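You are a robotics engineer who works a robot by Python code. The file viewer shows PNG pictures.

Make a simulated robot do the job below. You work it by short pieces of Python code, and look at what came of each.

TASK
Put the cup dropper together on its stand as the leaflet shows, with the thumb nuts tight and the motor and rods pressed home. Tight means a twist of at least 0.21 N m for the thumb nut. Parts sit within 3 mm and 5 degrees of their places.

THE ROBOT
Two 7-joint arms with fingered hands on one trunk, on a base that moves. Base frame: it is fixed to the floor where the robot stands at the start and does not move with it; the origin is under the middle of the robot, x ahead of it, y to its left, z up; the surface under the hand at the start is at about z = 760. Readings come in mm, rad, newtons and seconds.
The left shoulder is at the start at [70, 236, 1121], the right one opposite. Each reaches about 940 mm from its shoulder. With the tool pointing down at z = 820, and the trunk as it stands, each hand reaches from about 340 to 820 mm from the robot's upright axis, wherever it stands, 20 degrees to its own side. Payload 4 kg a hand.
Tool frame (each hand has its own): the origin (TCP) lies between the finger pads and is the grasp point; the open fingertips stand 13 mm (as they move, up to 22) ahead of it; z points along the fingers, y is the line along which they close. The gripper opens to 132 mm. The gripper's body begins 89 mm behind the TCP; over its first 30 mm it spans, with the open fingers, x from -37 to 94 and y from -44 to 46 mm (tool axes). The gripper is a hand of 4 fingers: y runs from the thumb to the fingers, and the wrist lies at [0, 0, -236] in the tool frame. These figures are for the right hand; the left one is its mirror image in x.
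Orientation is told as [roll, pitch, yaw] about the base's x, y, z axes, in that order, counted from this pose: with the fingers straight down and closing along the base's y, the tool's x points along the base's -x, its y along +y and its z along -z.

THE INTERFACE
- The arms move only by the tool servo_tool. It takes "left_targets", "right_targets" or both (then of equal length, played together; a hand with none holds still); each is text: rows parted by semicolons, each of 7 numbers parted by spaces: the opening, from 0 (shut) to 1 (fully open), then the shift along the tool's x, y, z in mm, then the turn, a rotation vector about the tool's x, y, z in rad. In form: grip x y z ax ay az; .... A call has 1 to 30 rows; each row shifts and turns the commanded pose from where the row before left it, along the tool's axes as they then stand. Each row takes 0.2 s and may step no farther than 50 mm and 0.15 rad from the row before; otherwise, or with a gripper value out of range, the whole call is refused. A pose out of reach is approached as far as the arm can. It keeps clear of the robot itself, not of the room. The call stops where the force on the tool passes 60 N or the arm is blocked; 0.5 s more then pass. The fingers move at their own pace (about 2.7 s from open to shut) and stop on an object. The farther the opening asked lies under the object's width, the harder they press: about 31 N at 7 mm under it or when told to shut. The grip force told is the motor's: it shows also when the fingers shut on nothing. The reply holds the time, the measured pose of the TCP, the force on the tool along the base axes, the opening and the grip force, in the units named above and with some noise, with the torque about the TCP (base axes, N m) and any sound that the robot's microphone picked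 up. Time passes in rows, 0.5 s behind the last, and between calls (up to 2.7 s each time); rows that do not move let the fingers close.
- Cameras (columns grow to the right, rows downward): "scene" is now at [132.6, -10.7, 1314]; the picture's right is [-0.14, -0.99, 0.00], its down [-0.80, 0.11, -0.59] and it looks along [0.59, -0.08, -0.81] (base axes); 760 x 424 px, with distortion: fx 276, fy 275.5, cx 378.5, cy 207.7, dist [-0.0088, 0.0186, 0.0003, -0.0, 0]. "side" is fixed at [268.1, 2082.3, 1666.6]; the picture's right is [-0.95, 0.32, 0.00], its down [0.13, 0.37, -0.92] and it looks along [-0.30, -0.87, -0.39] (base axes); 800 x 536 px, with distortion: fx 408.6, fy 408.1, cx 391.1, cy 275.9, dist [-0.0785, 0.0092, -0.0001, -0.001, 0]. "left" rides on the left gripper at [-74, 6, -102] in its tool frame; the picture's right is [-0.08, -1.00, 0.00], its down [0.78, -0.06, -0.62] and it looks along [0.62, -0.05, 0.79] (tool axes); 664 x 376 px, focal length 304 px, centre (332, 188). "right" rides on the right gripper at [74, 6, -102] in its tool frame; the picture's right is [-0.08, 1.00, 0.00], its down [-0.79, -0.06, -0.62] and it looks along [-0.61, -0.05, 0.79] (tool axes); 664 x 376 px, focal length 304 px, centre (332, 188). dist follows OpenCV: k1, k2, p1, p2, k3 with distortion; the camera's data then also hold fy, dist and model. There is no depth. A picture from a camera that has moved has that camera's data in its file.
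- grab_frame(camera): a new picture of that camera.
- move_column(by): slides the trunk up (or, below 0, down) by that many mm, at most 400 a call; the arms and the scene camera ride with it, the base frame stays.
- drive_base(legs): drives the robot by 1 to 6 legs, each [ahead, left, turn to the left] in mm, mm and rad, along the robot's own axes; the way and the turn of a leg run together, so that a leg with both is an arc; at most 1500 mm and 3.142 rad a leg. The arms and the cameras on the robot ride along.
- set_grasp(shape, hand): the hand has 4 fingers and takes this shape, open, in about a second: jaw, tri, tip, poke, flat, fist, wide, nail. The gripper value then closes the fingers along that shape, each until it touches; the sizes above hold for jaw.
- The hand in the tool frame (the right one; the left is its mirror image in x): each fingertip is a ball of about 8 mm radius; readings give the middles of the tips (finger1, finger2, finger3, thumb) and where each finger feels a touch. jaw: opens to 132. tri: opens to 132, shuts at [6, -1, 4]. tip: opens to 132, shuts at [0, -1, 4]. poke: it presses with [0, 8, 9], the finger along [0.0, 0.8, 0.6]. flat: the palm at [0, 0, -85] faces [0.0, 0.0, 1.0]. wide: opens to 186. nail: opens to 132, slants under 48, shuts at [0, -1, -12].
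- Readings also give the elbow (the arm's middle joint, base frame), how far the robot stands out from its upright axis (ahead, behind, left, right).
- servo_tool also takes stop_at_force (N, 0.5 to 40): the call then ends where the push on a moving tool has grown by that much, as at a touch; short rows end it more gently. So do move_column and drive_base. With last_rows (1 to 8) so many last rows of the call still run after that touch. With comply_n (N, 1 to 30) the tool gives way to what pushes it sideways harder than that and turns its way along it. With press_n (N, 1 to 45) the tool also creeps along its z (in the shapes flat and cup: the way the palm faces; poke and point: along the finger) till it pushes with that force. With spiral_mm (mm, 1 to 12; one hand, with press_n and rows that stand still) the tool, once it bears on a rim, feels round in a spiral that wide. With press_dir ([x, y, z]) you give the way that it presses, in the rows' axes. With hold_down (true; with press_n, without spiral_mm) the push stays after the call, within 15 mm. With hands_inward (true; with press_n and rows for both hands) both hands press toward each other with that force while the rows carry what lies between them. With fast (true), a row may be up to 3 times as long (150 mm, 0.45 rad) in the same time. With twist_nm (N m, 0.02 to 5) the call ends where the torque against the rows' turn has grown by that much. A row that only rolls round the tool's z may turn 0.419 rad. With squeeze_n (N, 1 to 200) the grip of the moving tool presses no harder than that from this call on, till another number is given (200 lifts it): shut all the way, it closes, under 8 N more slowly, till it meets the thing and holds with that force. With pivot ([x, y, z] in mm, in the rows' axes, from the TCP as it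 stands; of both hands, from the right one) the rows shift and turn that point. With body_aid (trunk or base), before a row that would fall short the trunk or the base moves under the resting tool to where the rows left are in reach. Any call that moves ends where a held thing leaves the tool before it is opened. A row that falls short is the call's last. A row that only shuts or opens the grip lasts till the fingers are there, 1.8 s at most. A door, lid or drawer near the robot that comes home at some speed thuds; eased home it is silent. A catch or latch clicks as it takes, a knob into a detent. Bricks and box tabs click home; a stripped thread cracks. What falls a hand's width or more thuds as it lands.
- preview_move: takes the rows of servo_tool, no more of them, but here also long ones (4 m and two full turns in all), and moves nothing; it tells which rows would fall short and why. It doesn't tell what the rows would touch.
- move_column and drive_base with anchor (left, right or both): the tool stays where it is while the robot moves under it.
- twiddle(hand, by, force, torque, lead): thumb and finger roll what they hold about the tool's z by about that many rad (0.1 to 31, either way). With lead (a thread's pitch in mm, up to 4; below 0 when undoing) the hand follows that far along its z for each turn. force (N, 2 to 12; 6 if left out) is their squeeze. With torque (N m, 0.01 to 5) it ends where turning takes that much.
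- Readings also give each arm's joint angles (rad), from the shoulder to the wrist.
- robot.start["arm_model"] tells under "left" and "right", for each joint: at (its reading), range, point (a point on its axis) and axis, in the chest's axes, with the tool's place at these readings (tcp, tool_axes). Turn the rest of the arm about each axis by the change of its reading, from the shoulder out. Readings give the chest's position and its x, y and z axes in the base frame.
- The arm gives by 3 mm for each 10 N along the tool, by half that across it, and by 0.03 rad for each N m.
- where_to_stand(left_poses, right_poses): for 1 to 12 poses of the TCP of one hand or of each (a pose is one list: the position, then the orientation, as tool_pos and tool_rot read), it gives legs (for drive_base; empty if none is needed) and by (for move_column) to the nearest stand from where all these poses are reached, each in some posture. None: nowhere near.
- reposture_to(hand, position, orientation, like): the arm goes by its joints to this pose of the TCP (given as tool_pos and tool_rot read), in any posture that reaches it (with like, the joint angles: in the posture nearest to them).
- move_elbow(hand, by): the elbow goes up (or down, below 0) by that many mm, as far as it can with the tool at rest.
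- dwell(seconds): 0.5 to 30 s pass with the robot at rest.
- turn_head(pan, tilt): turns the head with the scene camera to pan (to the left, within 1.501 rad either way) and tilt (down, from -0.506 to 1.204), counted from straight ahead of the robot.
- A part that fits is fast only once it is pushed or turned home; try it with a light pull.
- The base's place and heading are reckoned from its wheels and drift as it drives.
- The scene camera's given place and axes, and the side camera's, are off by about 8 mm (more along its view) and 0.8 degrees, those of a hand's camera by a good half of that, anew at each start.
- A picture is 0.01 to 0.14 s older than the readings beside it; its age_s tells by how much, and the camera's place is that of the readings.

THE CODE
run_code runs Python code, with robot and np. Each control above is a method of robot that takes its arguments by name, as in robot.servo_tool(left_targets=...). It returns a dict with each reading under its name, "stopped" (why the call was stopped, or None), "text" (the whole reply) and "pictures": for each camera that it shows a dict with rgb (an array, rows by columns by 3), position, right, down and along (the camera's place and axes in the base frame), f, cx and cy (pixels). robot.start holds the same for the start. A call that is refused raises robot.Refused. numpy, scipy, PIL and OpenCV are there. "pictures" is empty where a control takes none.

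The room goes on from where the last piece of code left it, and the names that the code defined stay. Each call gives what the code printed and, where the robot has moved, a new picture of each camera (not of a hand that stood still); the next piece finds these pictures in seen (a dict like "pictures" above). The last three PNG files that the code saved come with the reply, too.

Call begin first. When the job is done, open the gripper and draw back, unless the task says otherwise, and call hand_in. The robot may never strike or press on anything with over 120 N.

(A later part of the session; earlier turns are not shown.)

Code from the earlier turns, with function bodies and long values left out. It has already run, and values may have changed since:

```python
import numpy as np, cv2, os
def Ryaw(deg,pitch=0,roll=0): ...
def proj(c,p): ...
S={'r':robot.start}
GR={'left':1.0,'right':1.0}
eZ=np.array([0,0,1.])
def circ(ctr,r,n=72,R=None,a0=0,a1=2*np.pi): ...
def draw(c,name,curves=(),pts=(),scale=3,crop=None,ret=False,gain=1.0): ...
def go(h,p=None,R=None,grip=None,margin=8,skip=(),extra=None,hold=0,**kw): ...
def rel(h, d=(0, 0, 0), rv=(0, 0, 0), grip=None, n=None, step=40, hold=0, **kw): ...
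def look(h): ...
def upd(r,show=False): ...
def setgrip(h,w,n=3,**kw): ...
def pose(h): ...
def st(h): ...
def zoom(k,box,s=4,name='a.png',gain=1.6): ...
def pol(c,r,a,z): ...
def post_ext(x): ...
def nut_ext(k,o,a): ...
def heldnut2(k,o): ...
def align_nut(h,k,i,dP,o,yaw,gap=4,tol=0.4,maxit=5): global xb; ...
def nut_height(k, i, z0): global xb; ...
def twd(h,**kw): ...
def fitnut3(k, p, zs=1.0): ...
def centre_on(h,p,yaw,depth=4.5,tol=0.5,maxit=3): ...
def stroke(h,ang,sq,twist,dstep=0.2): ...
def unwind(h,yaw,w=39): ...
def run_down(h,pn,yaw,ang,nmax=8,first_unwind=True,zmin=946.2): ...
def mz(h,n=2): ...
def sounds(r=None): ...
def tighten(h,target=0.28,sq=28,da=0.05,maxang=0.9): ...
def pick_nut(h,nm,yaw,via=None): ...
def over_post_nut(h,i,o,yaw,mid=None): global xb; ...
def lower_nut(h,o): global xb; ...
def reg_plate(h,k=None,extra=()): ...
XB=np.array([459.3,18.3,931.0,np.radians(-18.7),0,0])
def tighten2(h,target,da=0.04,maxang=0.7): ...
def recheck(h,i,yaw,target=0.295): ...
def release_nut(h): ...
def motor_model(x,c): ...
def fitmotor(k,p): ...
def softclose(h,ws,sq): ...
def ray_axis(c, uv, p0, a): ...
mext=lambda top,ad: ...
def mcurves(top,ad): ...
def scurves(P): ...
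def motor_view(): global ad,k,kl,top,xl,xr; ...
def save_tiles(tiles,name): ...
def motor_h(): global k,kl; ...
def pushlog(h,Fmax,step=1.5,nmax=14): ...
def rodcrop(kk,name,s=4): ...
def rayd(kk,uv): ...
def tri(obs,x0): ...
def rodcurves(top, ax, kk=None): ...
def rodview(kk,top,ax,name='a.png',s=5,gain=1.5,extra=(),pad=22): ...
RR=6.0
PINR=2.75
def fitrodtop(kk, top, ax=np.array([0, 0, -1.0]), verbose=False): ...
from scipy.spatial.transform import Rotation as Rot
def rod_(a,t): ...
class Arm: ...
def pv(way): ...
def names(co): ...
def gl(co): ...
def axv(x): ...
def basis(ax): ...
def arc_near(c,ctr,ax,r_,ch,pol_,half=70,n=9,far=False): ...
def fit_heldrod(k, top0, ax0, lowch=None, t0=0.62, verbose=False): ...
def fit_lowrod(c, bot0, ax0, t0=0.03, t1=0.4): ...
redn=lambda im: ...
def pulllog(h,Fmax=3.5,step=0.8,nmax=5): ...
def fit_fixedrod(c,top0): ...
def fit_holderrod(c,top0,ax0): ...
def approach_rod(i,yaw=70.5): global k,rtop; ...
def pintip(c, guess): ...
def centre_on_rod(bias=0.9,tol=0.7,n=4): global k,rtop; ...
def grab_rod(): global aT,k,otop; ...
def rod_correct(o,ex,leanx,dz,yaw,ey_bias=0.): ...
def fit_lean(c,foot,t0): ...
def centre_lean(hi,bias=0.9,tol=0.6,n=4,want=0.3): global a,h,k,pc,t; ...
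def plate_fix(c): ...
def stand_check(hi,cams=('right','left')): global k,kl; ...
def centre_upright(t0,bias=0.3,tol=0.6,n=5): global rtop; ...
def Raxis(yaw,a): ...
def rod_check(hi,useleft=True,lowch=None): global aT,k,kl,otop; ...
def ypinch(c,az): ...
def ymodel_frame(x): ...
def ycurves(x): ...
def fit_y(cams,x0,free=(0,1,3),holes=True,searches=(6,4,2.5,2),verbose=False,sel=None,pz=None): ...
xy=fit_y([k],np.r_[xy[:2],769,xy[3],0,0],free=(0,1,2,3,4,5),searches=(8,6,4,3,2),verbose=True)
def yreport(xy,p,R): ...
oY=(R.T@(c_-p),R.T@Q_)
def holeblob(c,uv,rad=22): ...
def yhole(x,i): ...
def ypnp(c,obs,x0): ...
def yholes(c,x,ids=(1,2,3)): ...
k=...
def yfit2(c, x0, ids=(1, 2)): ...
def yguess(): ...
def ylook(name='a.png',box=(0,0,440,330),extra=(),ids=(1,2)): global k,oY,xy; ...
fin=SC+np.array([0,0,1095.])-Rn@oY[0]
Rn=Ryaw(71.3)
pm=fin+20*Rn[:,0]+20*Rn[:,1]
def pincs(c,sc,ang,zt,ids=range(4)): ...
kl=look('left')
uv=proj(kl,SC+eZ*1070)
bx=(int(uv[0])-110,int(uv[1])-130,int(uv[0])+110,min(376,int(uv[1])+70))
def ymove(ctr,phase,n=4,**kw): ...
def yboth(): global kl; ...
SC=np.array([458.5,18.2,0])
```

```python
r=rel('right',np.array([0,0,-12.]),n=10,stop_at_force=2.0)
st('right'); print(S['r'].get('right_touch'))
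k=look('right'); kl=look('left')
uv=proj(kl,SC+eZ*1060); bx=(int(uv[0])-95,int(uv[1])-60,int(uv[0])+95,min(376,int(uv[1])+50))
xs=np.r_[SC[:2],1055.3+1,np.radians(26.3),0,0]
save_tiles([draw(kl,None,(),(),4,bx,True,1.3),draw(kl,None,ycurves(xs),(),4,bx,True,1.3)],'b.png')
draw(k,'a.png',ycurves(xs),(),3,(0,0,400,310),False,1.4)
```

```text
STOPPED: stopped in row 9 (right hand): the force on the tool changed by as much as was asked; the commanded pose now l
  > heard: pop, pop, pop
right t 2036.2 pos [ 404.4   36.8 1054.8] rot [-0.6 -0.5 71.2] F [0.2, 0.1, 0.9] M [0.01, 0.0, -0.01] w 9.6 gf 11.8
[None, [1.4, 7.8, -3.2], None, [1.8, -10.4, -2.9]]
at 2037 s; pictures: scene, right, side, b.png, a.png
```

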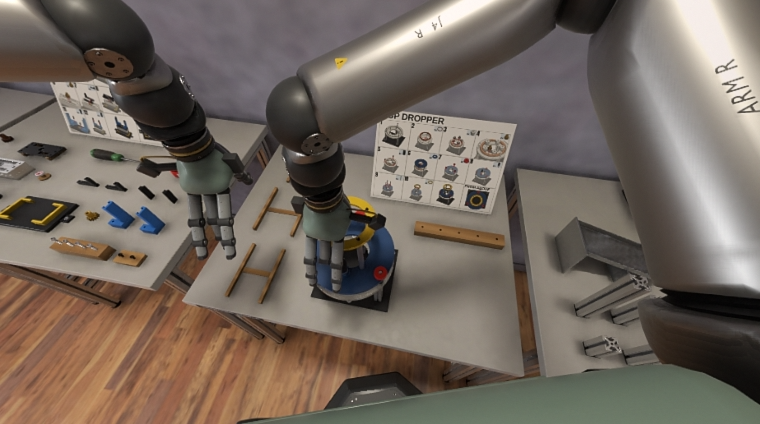

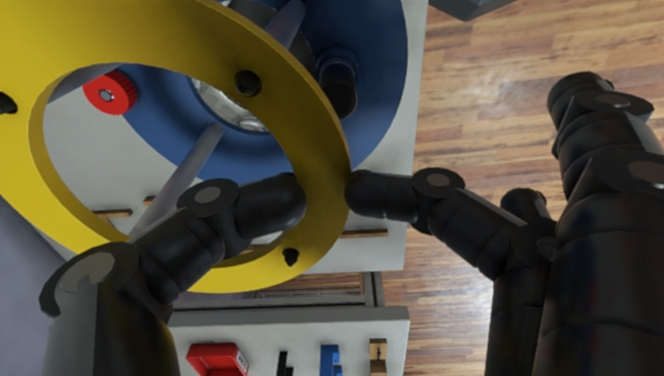

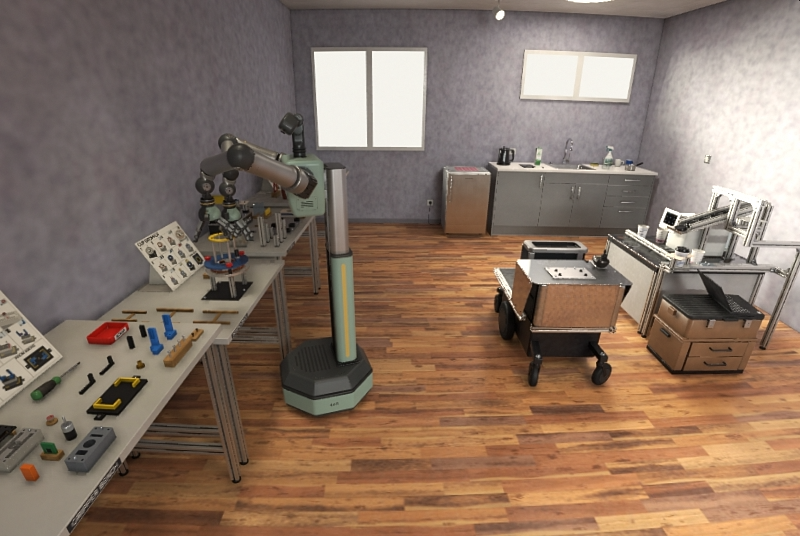

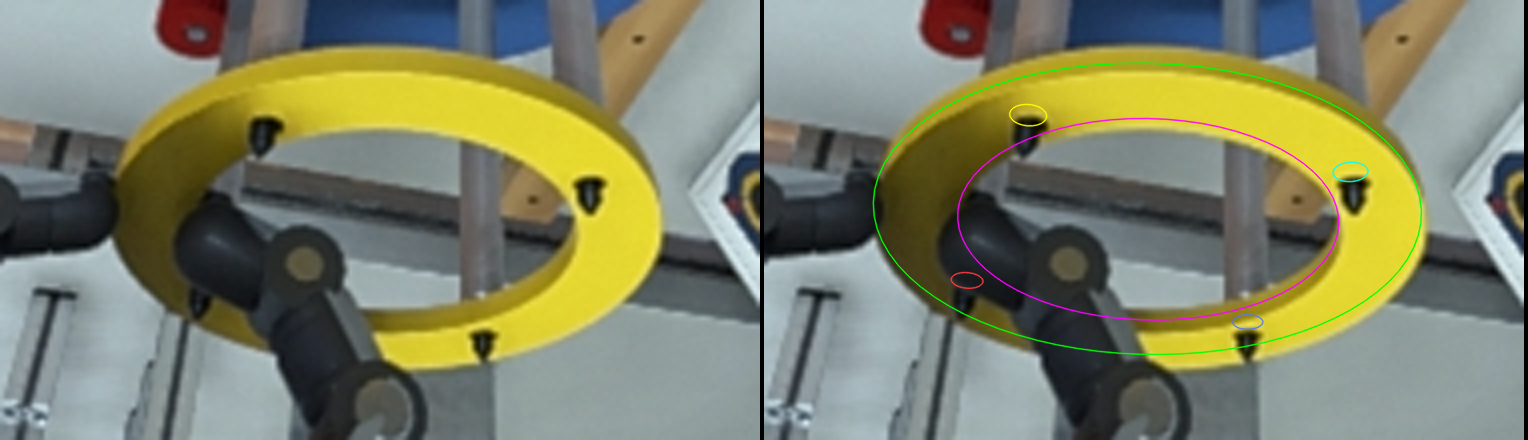

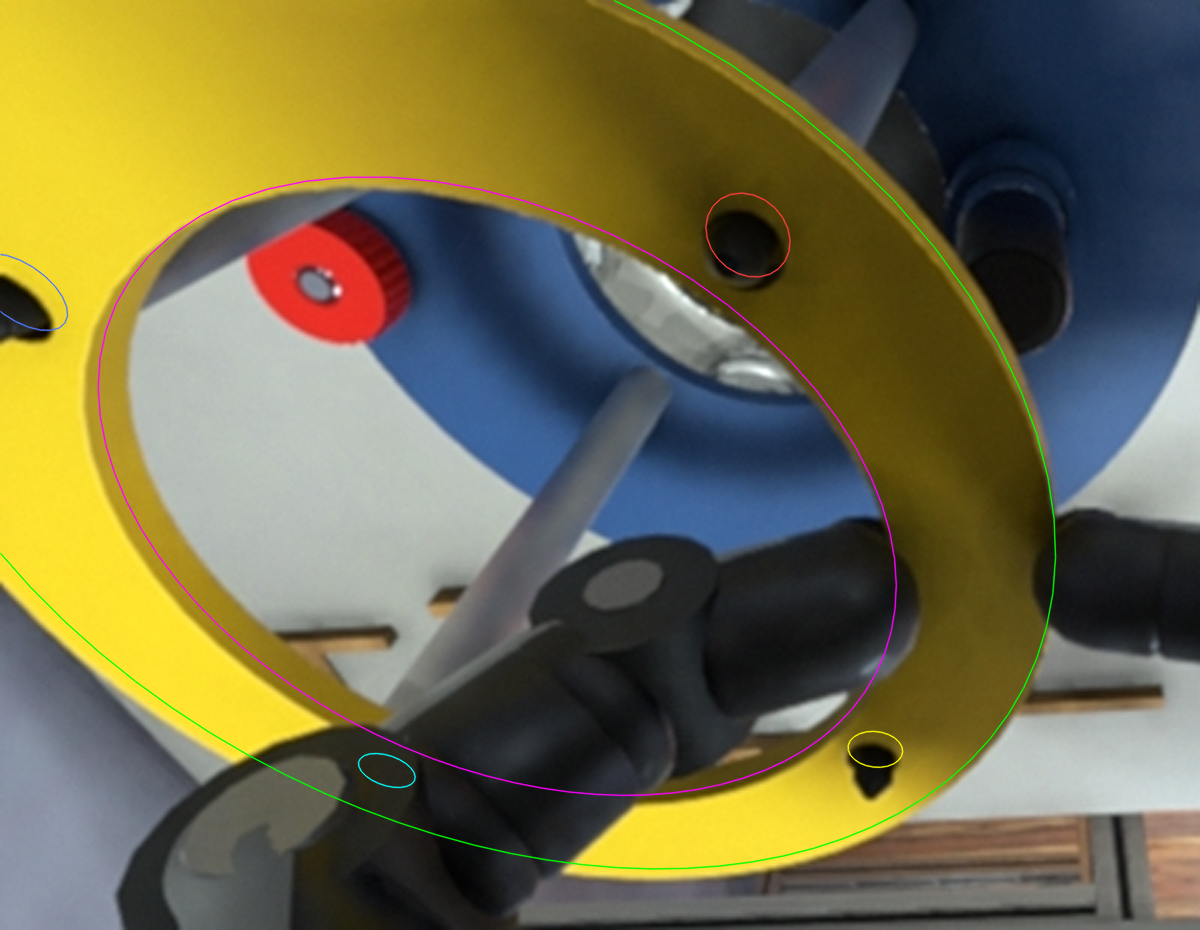

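```python
setgrip('right',32,4)
st('right')
rel('right',np.array([0,0,45.]),n=6,stop_at_force=3,hold=1)
st('right')
k=look('right'); kl=look('left')
xs=fit_y([k],np.r_[SC[:2],1057.5,np.radians(26.3),0,0],free=(0,1,2,4,5),holes=False); yreport(xs,*pose('right'))
xl=fit_y([kl],np.r_[SC[:2],1057.5,np.radians(26.3),0,0],free=(0,1,2,4,5),holes=False); yreport(xl,*pose('right'))
uv=proj(kl,SC+eZ*1000); bx=(int(uv[0])-100,int(uv[1])-110,int(uv[0])+100,min(376,int(uv[1])+110))
zoom(kl,bx,5,'b.png',1.3)
```

```text
right t 2039.4 pos [ 404.4   37.  1055.1] rot [-0.7  0.1 71.3] F [-0.6, -0.5, -0.9] M [-0.02, 0.03, 0.01] w 32.0 gf 0.0
right t 2041.7 pos [ 404.7   36.3 1099.6] rot [-0.7  0.1 71.3] F [0.0, 0.0, 0.2] M [0.01, 0.02, 0.0] w 32.0 gf 0.1
ring [ 459.4   18.5 1057.3] phase 26.3 tilt deg about x,y [-0.4  0.3] | in tool [ -0.5 -57.   42.7] normal [-0.4 -0.9]
ring [ 458.    15.1 1057.2] phase 26.3 tilt deg about x,y [-0.6 -1. ] | in tool [  3.1 -56.8  42.9] normal [-0.2  0.4]
at 2043 s; pictures: scene, right, side, b.png
```

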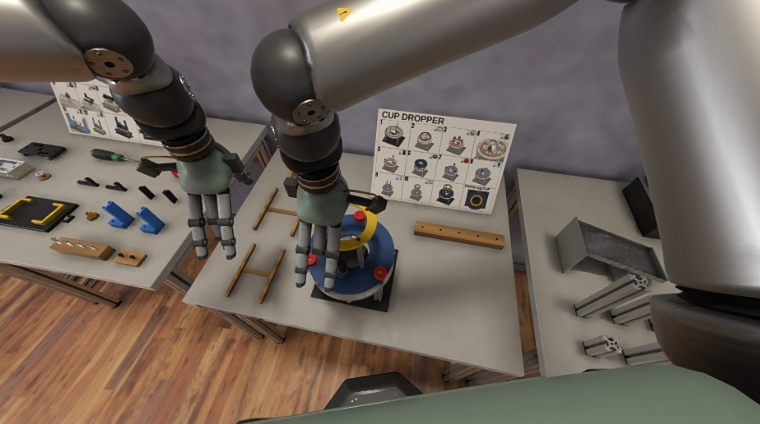

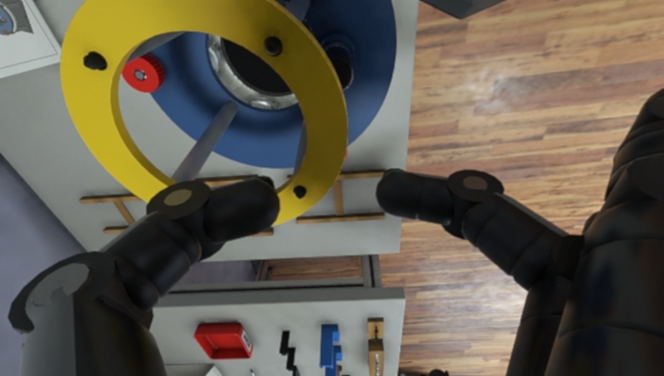

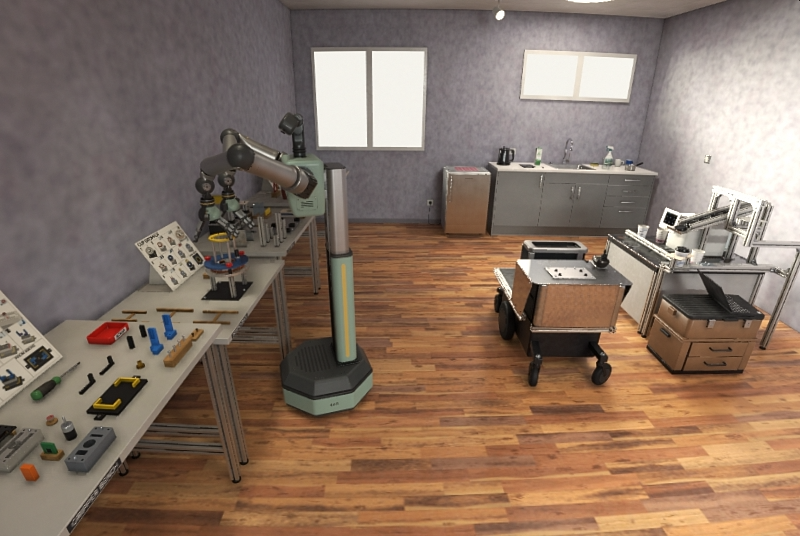

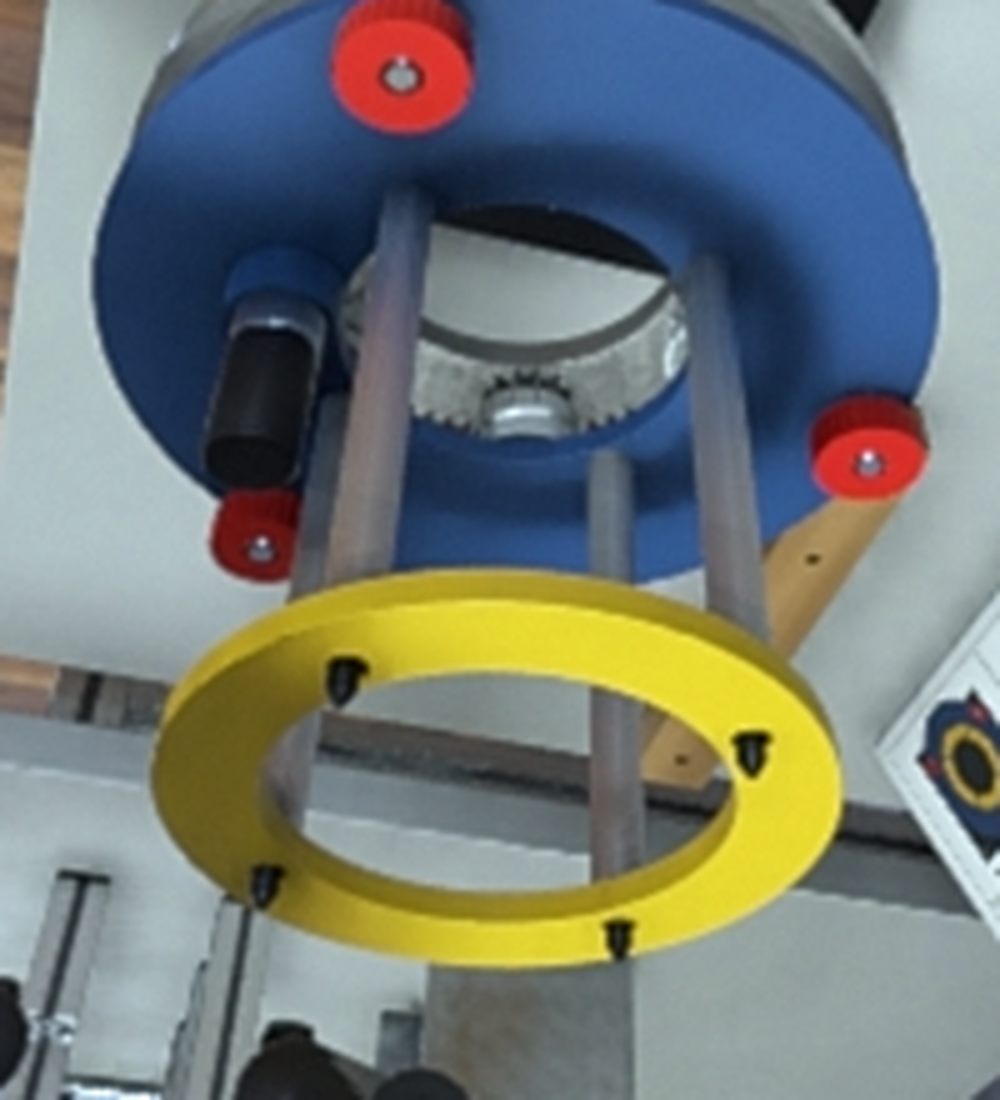

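```python
upd(robot.set_grasp(shape='tip',hand='right')); GR['right']=1.0
setgrip('right',91,3)
tp=np.array(S['r']['right_fingertips']); print(tp)
Rn=Ryaw(71.3)
mid=(tp[1]+tp[3])/2
tg=np.array([458.8,18.2,1057.3+8+10])-Rn@mid
go('right',tg+eZ*15,Rn,skip=('prod0','prod1','prod2','prod3'))
rel('right',np.array([0,0,-15.]),n=3,stop_at_force=2,hold=1)
st('right')
k=look('right'); p,R=pose('right')
xs=fit_y([k],np.r_[SC[:2],1057.3,np.radians(26.3),0,0],free=(0,1),holes=False); yreport(xs,p,R)
print(S['r']['right_fingertips'])
```

```text
[[ 23.   97.5  -7.8]
 [  0.1  53.    5.8]
 [-22.7 103.  -11.6]
 [ -0.2 -54.9   3.3]]
right t 2048.3 pos [ 458.1   18.2 1080.1] rot [-0.2 -0.2 71.4] F [1.0, 0.4, -0.3] M [-0.01, 0.0, -0.02] w 91.0 gf 0.1
ring [ 459.4   18.6 1057.3] phase 26.3 tilt deg about x,y [0. 0.] | in tool [-0.6 -1.  23. ] normal [-0.2 -0.2]
[[22.9, 102.6, -12.9], [0.1, 53.0, 5.8], [-22.7, 103.0, -11.6], [-0.2, -54.9, 3.3]]
at 2049 s; pictures: scene, right, side
```

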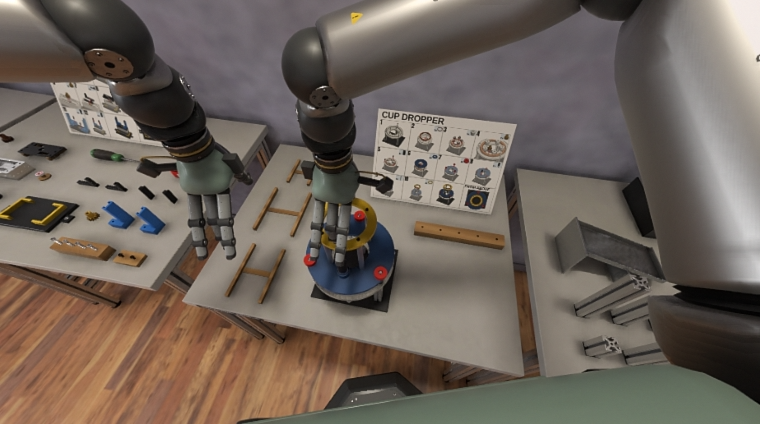

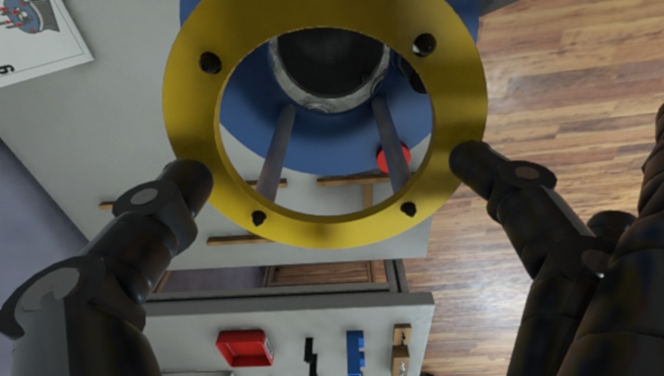

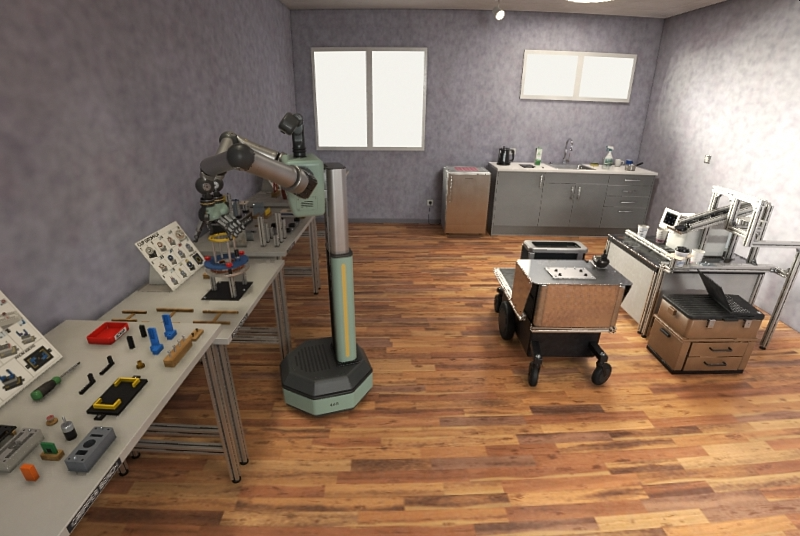

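```python
p,R=pose('right')
rel('right',np.array([0.4,0.2,-6.]),-0.014*R[:,0],n=5,stop_at_force=1.5,hold=1)
st('right')
def presslog(h,Fmax,step=0.8,nmax=20,extra=''):
    for i in range(nmax):
        g=GR[h]
        r=robot.servo_tool(**{h+'_targets':f"{g} 0 0 {step/2} 0 0 0; {g} 0 0 {step/2} 0 0 0; {g} 0 0 0 0 0 0; {g} 0 0 0 0 0 0; {g} 0 0 0 0 0 0"}); upd(r)
        p,R=pose(h); F=r[h+'_mean force']
        tch=r.get(h+'_touch'); 
        print(i,'z',round(p[2],1),'F',np.round(F,1),'M',r[h+'_moment'],'touch',None if tch is None else [t is not None for t in tch])
        if r['stopped'] or F[2]>Fmax: break
presslog('right',14)
```

```text
right t 2050.2 pos [ 458.6   18.5 1075.5] rot [ 0.5 -0.1 71.3] F [0.5, 0.3, -0.3] M [0.0, 0.03, 0.03] w 91.0 gf 0.1
0 z 1073.2 F [ 0.2  0.3 -0.1] M [0.0, 0.03, -0.03] touch None
1 z 1072.6 F [-0.4  0.5  0.6] M [-0.04, 0.05, 0.01] touch [False, True, False, False]
2 z 1072.3 F [ 0.  -0.  -0.1] M [0.04, 0.08, -0.01] touch [False, True, False, False]
  > heard: pop
3 z 1072.2 F [-0.3 -0.4  2.3] M [0.0, 0.0, -0.01] touch [False, True, False, True]
4 z 1072.2 F [ 0.1 -0.2  4.8] M [-0.06, 0.05, 0.01] touch [False, True, False, True]
5 z 1072.2 F [-0.4  0.   4.2] M [0.01, 0.02, -0.02] touch [False, True, False, True]
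  > heard: snap, snap
6 z 1072.0 F [-0.2 -0.7  6.9] M [-0.06, -0.19, -0.05] touch [False, True, False, True]
  > heard: pop, snap
7 z 1072.4 F [ 0.1 -1.8  9.8] M [-0.04, 0.02, 0.01] touch [False, True, False, True]
8 z 1072.2 F [-0.4 -1.7 11. ] M [-0.03, -0.03, 0.03] touch [False, True, False, True]
9 z 1072.1 F [-0.5 -1.6 11.6] M [-0.03, 0.0, 0.04] touch [False, True, False, True]
10 z 1072.1 F [-0.1 -2.2 13.8] M [0.01, 0.04, 0.07] touch [False, True, False, True]
11 z 1072.3 F [-1.3 -2.  17.1] M [-0.05, 0.06, 0.03] touch [False, True, False, True]
at 2064 s; pictures: scene, right, side
```

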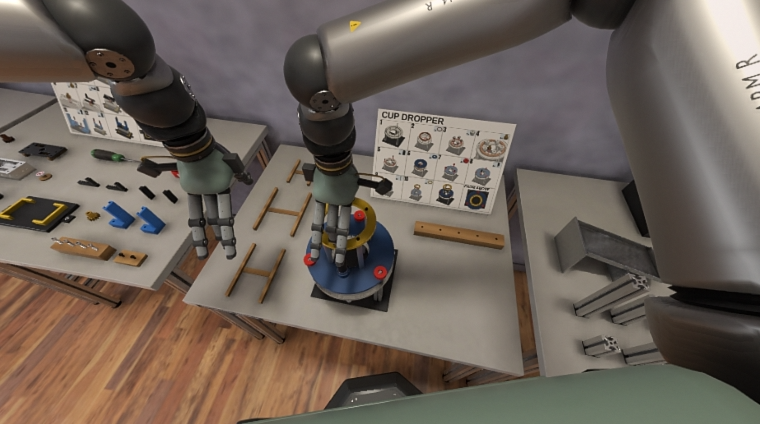

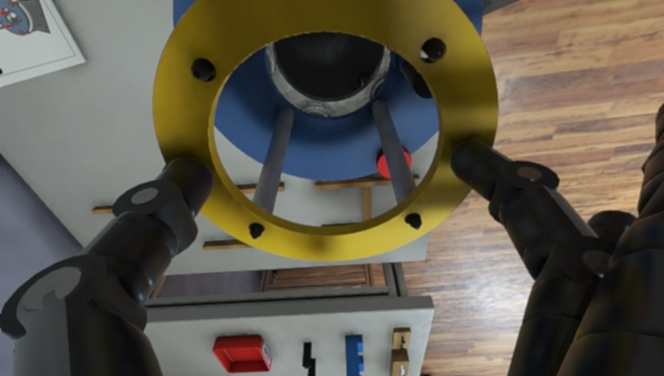

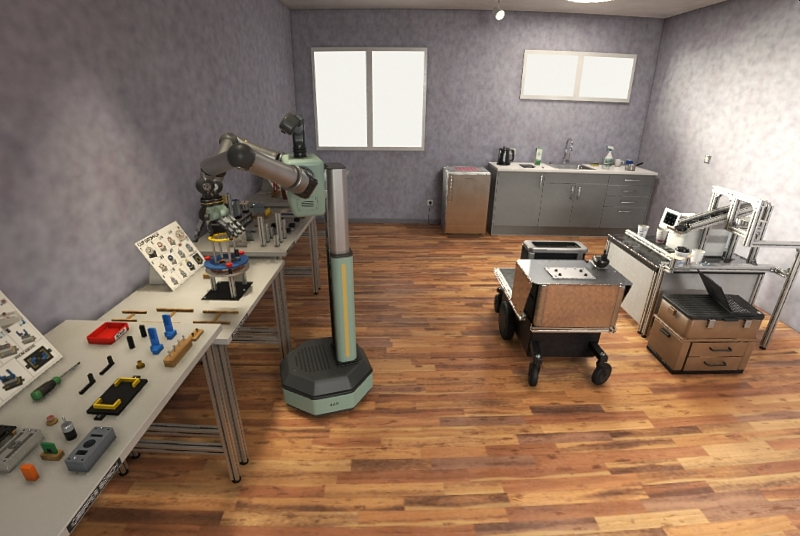

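```python
print([l for l in S['r']['text'].split('\n') if 'heard' in l or 'sound' in l])
presslog('right',29,step=1.0,nmax=8)
```

```text
[]
0 z 1072.1 F [-0.7 -1.  18.4] M [-0.07, 0.03, 0.04] touch [False, True, False, True]
1 z 1072.2 F [-0.9 -0.5 20.8] M [-0.05, 0.03, 0.04] touch [False, True, False, True]
2 z 1073.1 F [-0.4 -2.3 23. ] M [-0.06, 0.02, 0.02] touch [False, True, False, True]
3 z 1072.8 F [-0.3 -1.5 25.2] M [-0.04, 0.04, 0.02] touch [False, True, False, True]
4 z 1073.3 F [-0.4 -3.1 28.1] M [-0.09, -0.01, 0.07] touch [False, True, False, True]
5 z 1071.4 F [-0.8 -3.4 28.8] M [-0.06, 0.03, 0.08] touch [False, True, False, True]
6 z 1071.5 F [-0.4 -2.4 32.1] M [-0.08, 0.06, 0.05] touch [False, True, False, True]
at 2073 s; pictures: scene, side
```

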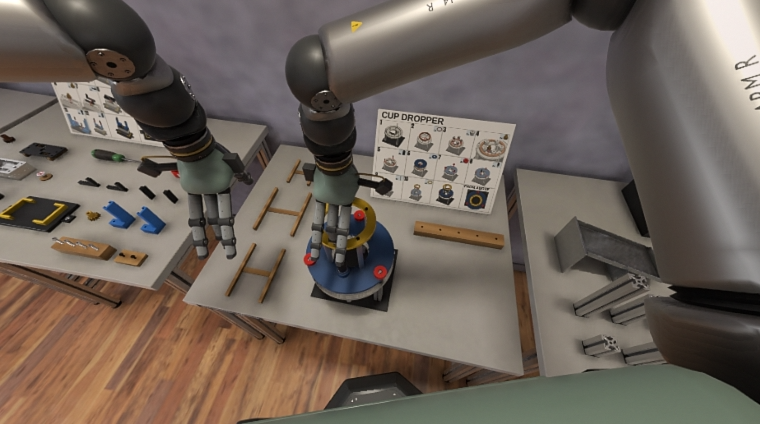

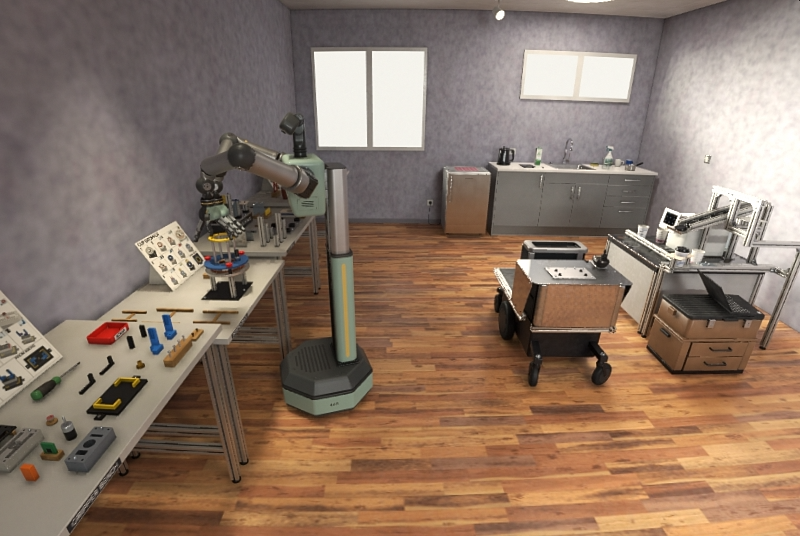

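```python
for i in range(14):
    g=GR['right']
    r=robot.servo_tool(right_targets=';'.join([f"{g} 0 0 -0.5 0 0 0"]*3+[f"{g} 0 0 0 0 0 0"]*2)); upd(r)
    print(i,round(pose('right')[0][2],1),r['right_mean force'],None if r.get('right_touch') is None else [t is not None for t in r['right_touch']])
    if r.get('right_touch') is None and i>5: break
rel('right',np.array([0,0,28.]),n=4,hold=1)
st('right')
k=look('right'); p,R=pose('right')
xs=fit_y([k],np.r_[SC[:2],1057.3,np.radians(26.3),0,0],free=(0,1,2,4,5),holes=False); yreport(xs,p,R)
zoom(k,(150,0,510,260),4,'a.png',1.5)
```

```text
0 1071.2 [-0.38, -3.09, 30.14] [False, True, False, True]
1 1071.2 [-1.0, -1.84, 27.26] [False, True, False, True]
  > heard: snap
2 1071.4 [-0.44, -2.2, 23.37] [False, True, False, True]
3 1071.4 [-0.09, -2.89, 19.77] [False, True, False, True]
  > heard: pop
4 1071.2 [-0.51, -1.44, 16.56] [False, True, False, True]
5 1071.5 [-0.29, 0.09, 13.63] [False, True, False, True]
  > heard: snap, pop
6 1071.1 [-0.32, 0.79, 8.47] [False, True, False, True]
  > heard: pop, snap
7 1071.3 [0.06, -0.52, 7.7] [False, True, False, True]
  > heard: pop, pop
8 1072.1 [0.51, 0.45, 1.73] [False, True, False, True]
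9 1072.4 [0.0, 0.01, 0.06] None
right t 2085.9 pos [ 457.4   20.1 1100.2] rot [ 0.6 -0.1 71.5] F [-0.5, 0.6, 0.3] M [-0.01, 0.01, -0.02] w 91.2 gf 0.2
ring [ 459.2   19.3 1057.6] phase 26.3 tilt deg about x,y [-0.4  0.4] | in tool [ 0.2 -2.2 42.1] normal [-0.5  0.3]
at 2086 s; pictures: scene, right, side, a.png
```

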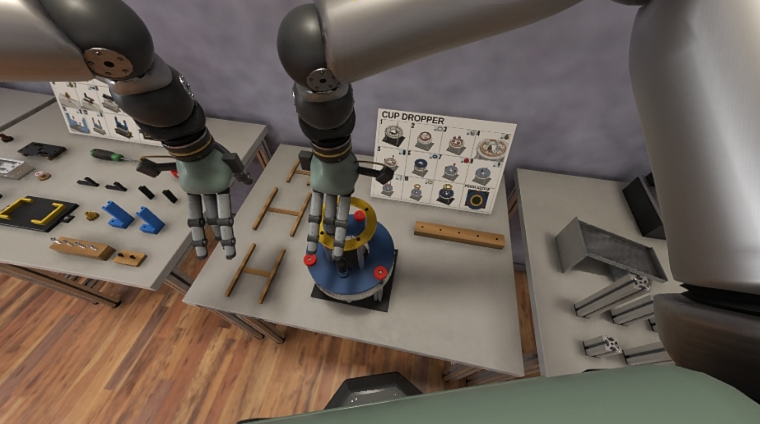

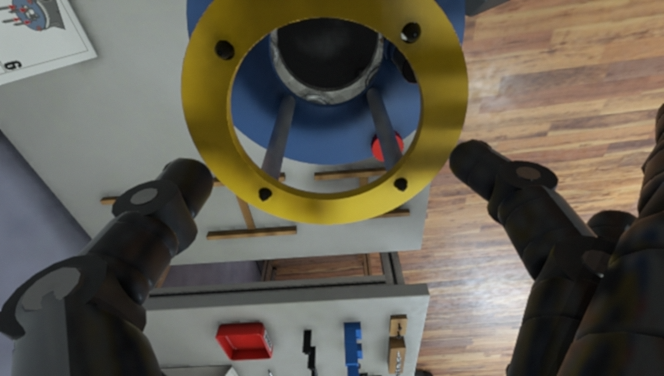

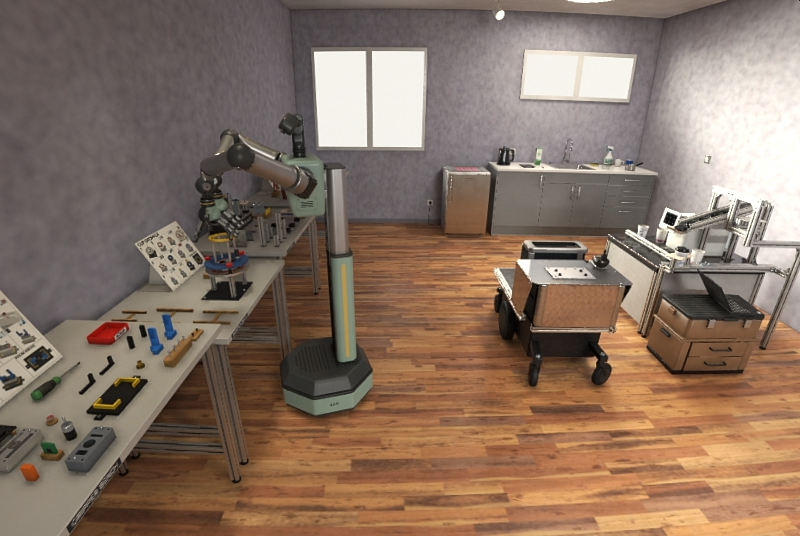

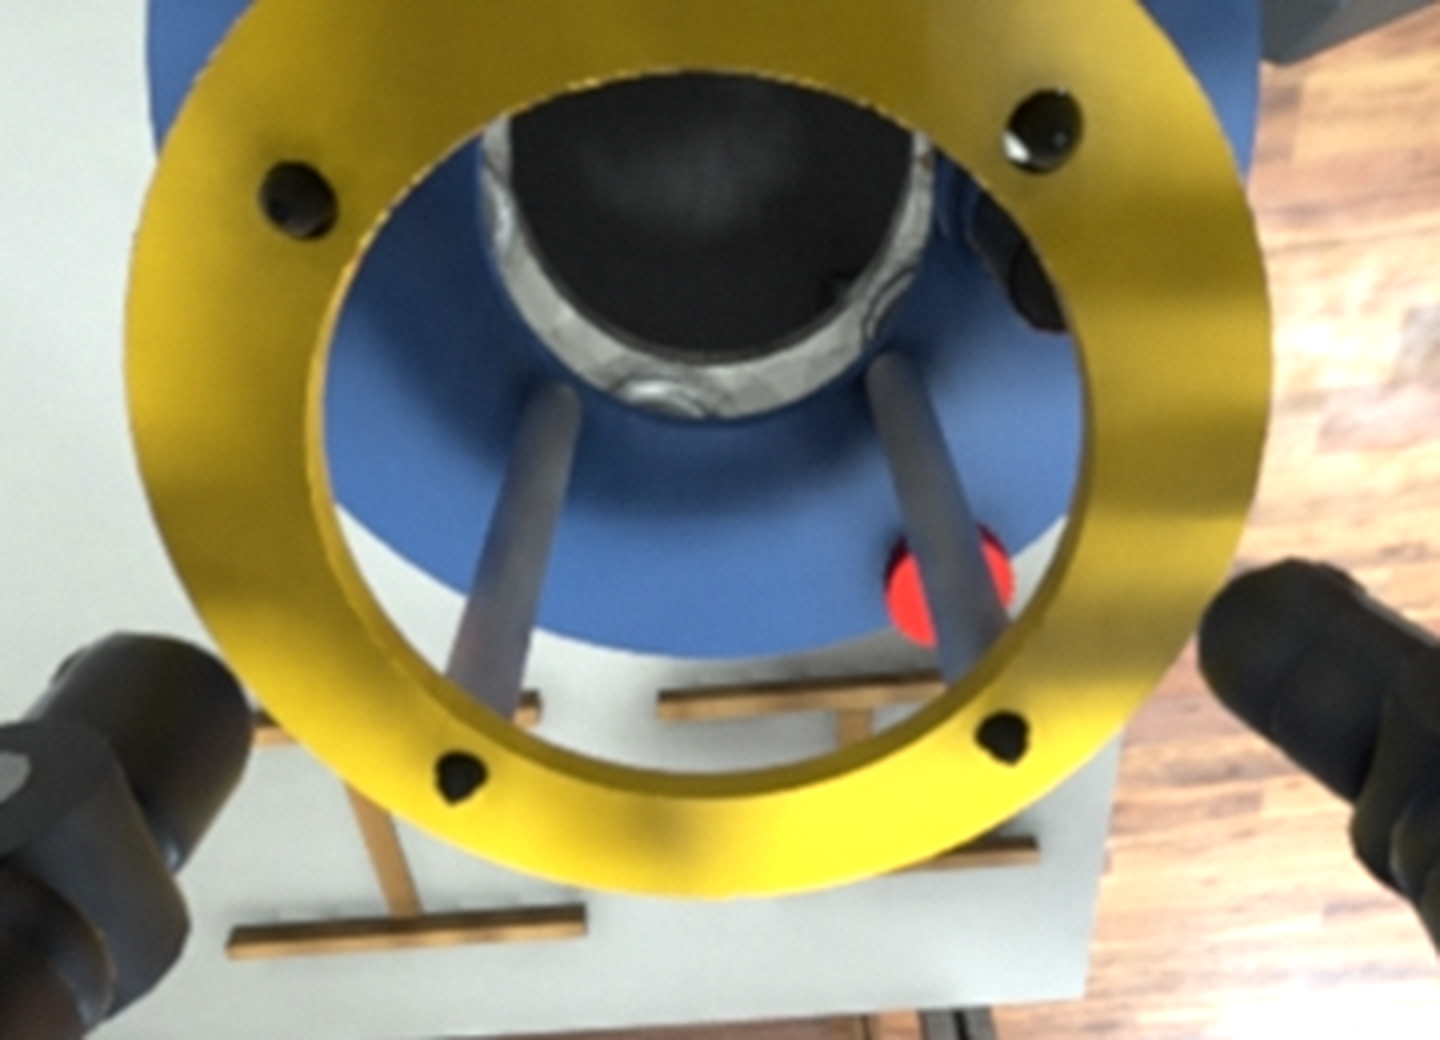

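```python
SND=[]
_upd0=upd
def upd(r):
    for l in r['text'].split('\n'):
        if 'heard' in l: SND.append((r.get('t'),l.strip()))
    return _upd0(r)
def tally(): 
    s=' '.join(x[1] for x in SND); return s.count('snap')-s.count('pop')
rel('right',np.array([0,0,10.]),n=1)
setgrip('right',0,5,squeeze_n=15)
print(S['r']['right_fingertips'])
PINZ=1065.8
SC=np.array([458.8,18.5,0])
def pinpos(i): return pol(SC,53,XB[3]+np.radians(45+90*i),PINZ)
def over_pin2(i,yaw,dz=32):
    global k
    Rn=Ryaw(yaw)
    go('right',pinpos(i)+eZ*dz,Rn,hold=2,skip=('prod0','prod1','prod2','prod3'))
    k=look('right'); p,R=pose('right'); st('right')
    c=pinpos(i); uv=proj(k,c); bx=(int(uv[0])-35,int(uv[1])-35,int(uv[0])+35,int(uv[1])+35)
    cs=[circ(c-eZ*3.5,PINR,24),circ(c,0.8,12),circ(c-eZ*8.5,4,24)]
    save_tiles([draw(k,None,(),(),10,bx,True,1.8),draw(k,None,cs,(),10,bx,True,1.8)],'a.png')
    print('pin in tool',np.round(R.T@(c-p),1))
over_pin2(2,71.3)
```

```text
[[23.0, 93.6, -5.2], [0.6, 2.1, 4.6], [-23.4, 93.4, -4.2], [0.1, -8.3, 3.0]]
right t 2093.7 pos [ 413.2   -4.7 1097.4] rot [ 0.2 -0.1 71.4] F [-0.3, 0.3, 0.2] M [-0.01, -0.03, 0.0] w 0.0 gf 15.2
pin in tool [ 0.9  1.6 31.6]
at 2094 s; pictures: scene, right, side, a.png
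```

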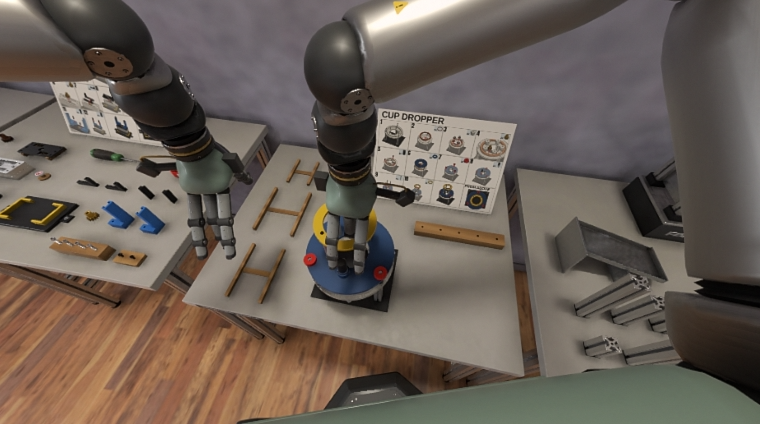

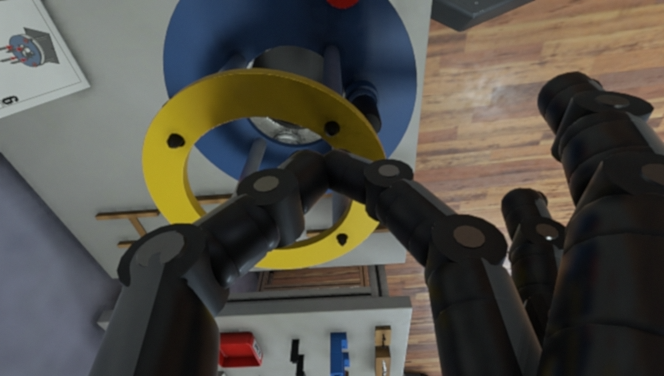

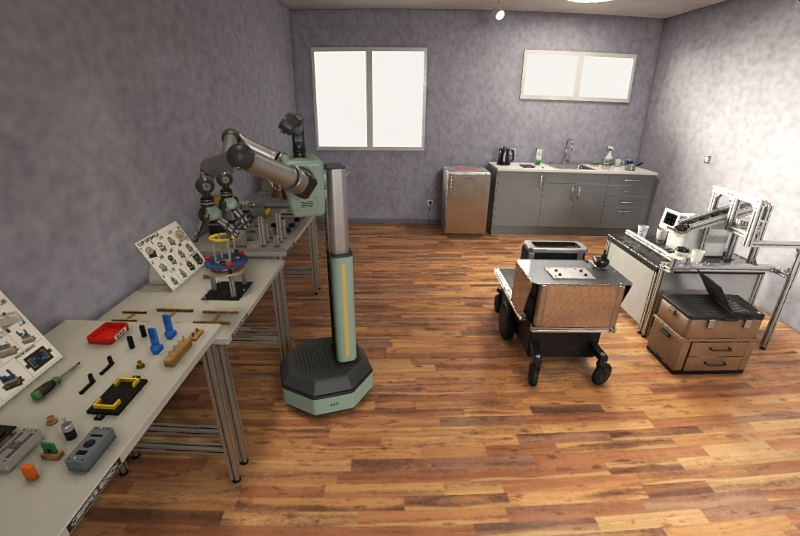

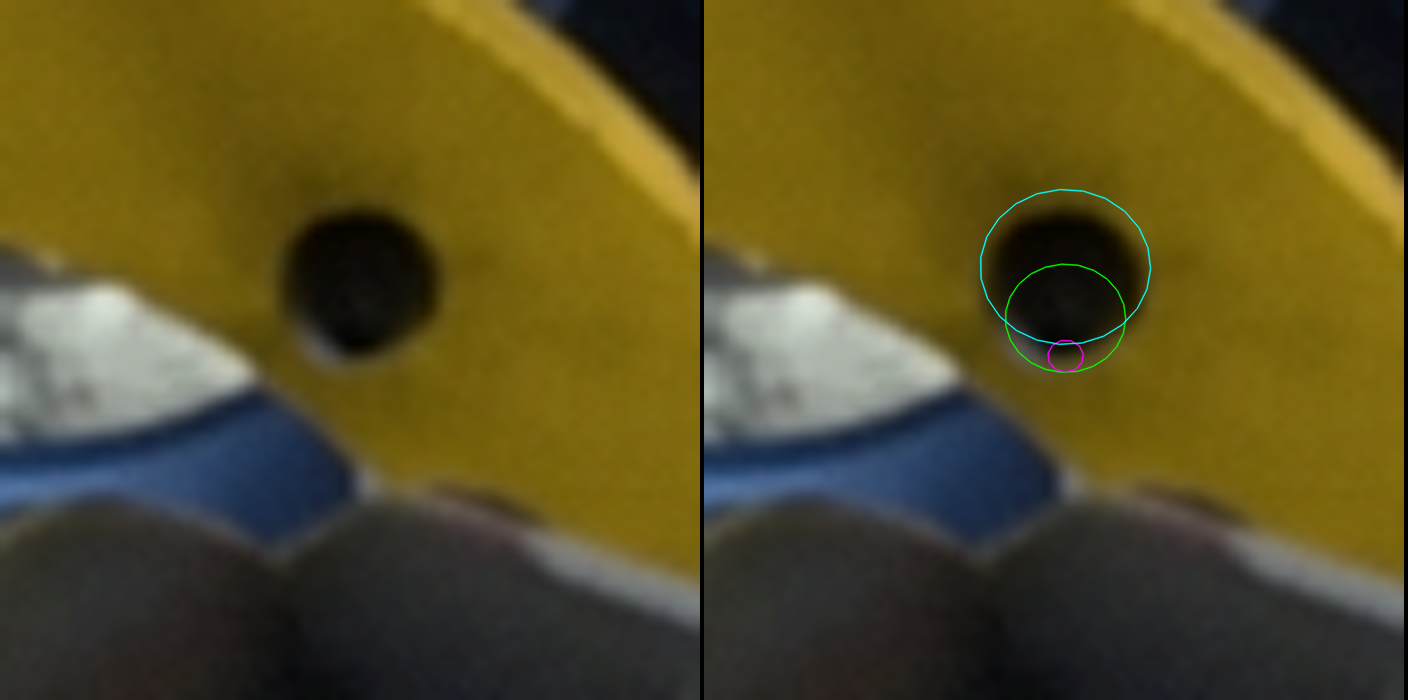

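```python
p,R=pose('right'); uv=proj(k,pinpos(2)); 
cr=np.array([int(uv[0])-35+28.0-0.5,int(uv[1])-35+54.5-0.5])
for y_ in (-4,-3,-2,-1): print(y_,proj(k,p+R@np.array([3,y_,8.])),cr)
print(S['r']['right_fingertips'])
```

```text
-4 [316.56 161.14] [323.5 154. ]
-3 [319.16 160.97] [323.5 154. ]
-2 [321.75 160.79] [323.5 154. ]
-1 [324.35 160.62] [323.5 154. ]
[[22.3, 77.9, 3.4], [0.6, 2.1, 4.6], [-23.5, 78.5, 3.9], [0.1, -8.3, 3.0]]
at 2094 s; pictures: none, as the robot has not moved
```

```python
import inspect
print(SND)
print(pose('right'))
r=robot.dwell(seconds=0.5); print(r['text'])
```

```text
[]
(array([ 413.17,   -4.68, 1097.4 ]), array([[-0.32, -0.95, -0.  ],
       [-0.95,  0.32,  0.  ],
       [-0.  ,  0.  , -1.  ]]))
t: 2094.2
left_tool_pos: [477.7, 223.1, 1110.3]
left_tool_rot: [-0.005, 0.006, 1.473]
left_wrist_force: [0.3, -0.4, 1.0]
left_mean force: [-0.23, 0.24, 0.4]
left_moment: [0.02, -0.04, -0.01]
left_gripper_width: 131.9
left_finger_force: 0.1
left_shape: tip
left_fingertips: [[-22.4, 101.4, -11.9], [0.2, 74.2, 4.9], [23.2, 101.9, -11.6], [0.6, -75.8, 3.9]]
left_joint angles: [2.197, 0.71, -2.098, 2.026, -1.274, 0.368, -0.424]
left_elbow: [303.2, 447.4, 1485.1]
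right_tool_pos: [415.7, 1.1, 1097.4]
right_tool_rot: [0.003, -0.001, 1.249]
right_wrist_force: [0.3, 0.4, 0.3]
right_mean force: [-0.12, -0.26, 0.26]
right_moment: [-0.01, -0.01, 0.01]
right_gripper_width: 0.0
right_finger_force: 15.4
right_shape: tip
right_fingertips: [[22.3, 77.9, 3.4], [0.6, 2.1, 4.6], [-23.5, 78.5, 3.9], [0.1, -8.3, 3.0]]
right_joint angles: [2.11, 0.223, -1.901, 2.028, -1.152, 0.38, 0.555]
right_elbow: [370.9, -272.4, 1501.6]
trunk travel left (down, up): [-813.0, 127.0]
robot x, y, heading: [-0.9, 6.9, 0.003]
stands out: [570.0, 288.0, 522.0, 354.0]
chest position: [2.8, 8.6, 1333.0]
chest axes: [[1.0, 0.0033, -0.0035], [-0.0033, 1.0, -0.0009], [0.0035, 0.0009, 1.0]]
head pan, tilt: [-0.141, 0.935]
at 2094 s; pictures: scene, side
```

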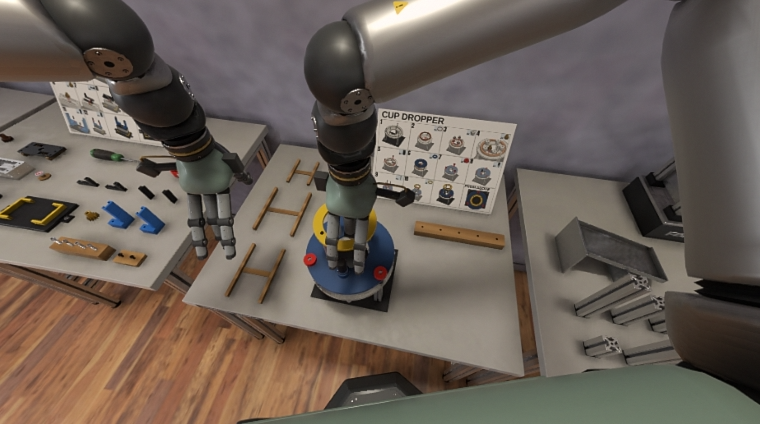

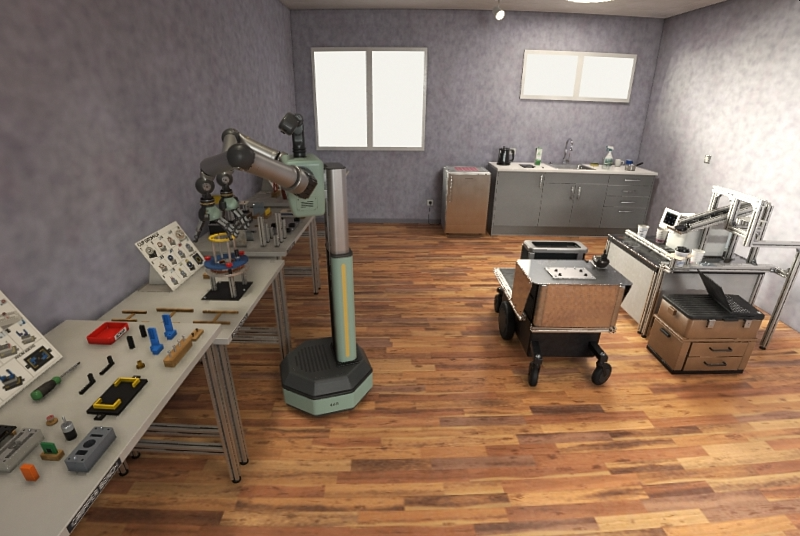

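```python
from PIL import Image
kr=look('right'); kl=look('left')
Image.fromarray(kr['rgb']).resize((1328,752),Image.LANCZOS).save('r.png')
Image.fromarray(kl['rgb']).resize((1328,752),Image.LANCZOS).save('l.png')
```

```text
at 2095 s; pictures: scene, side, r.png, l.png
```

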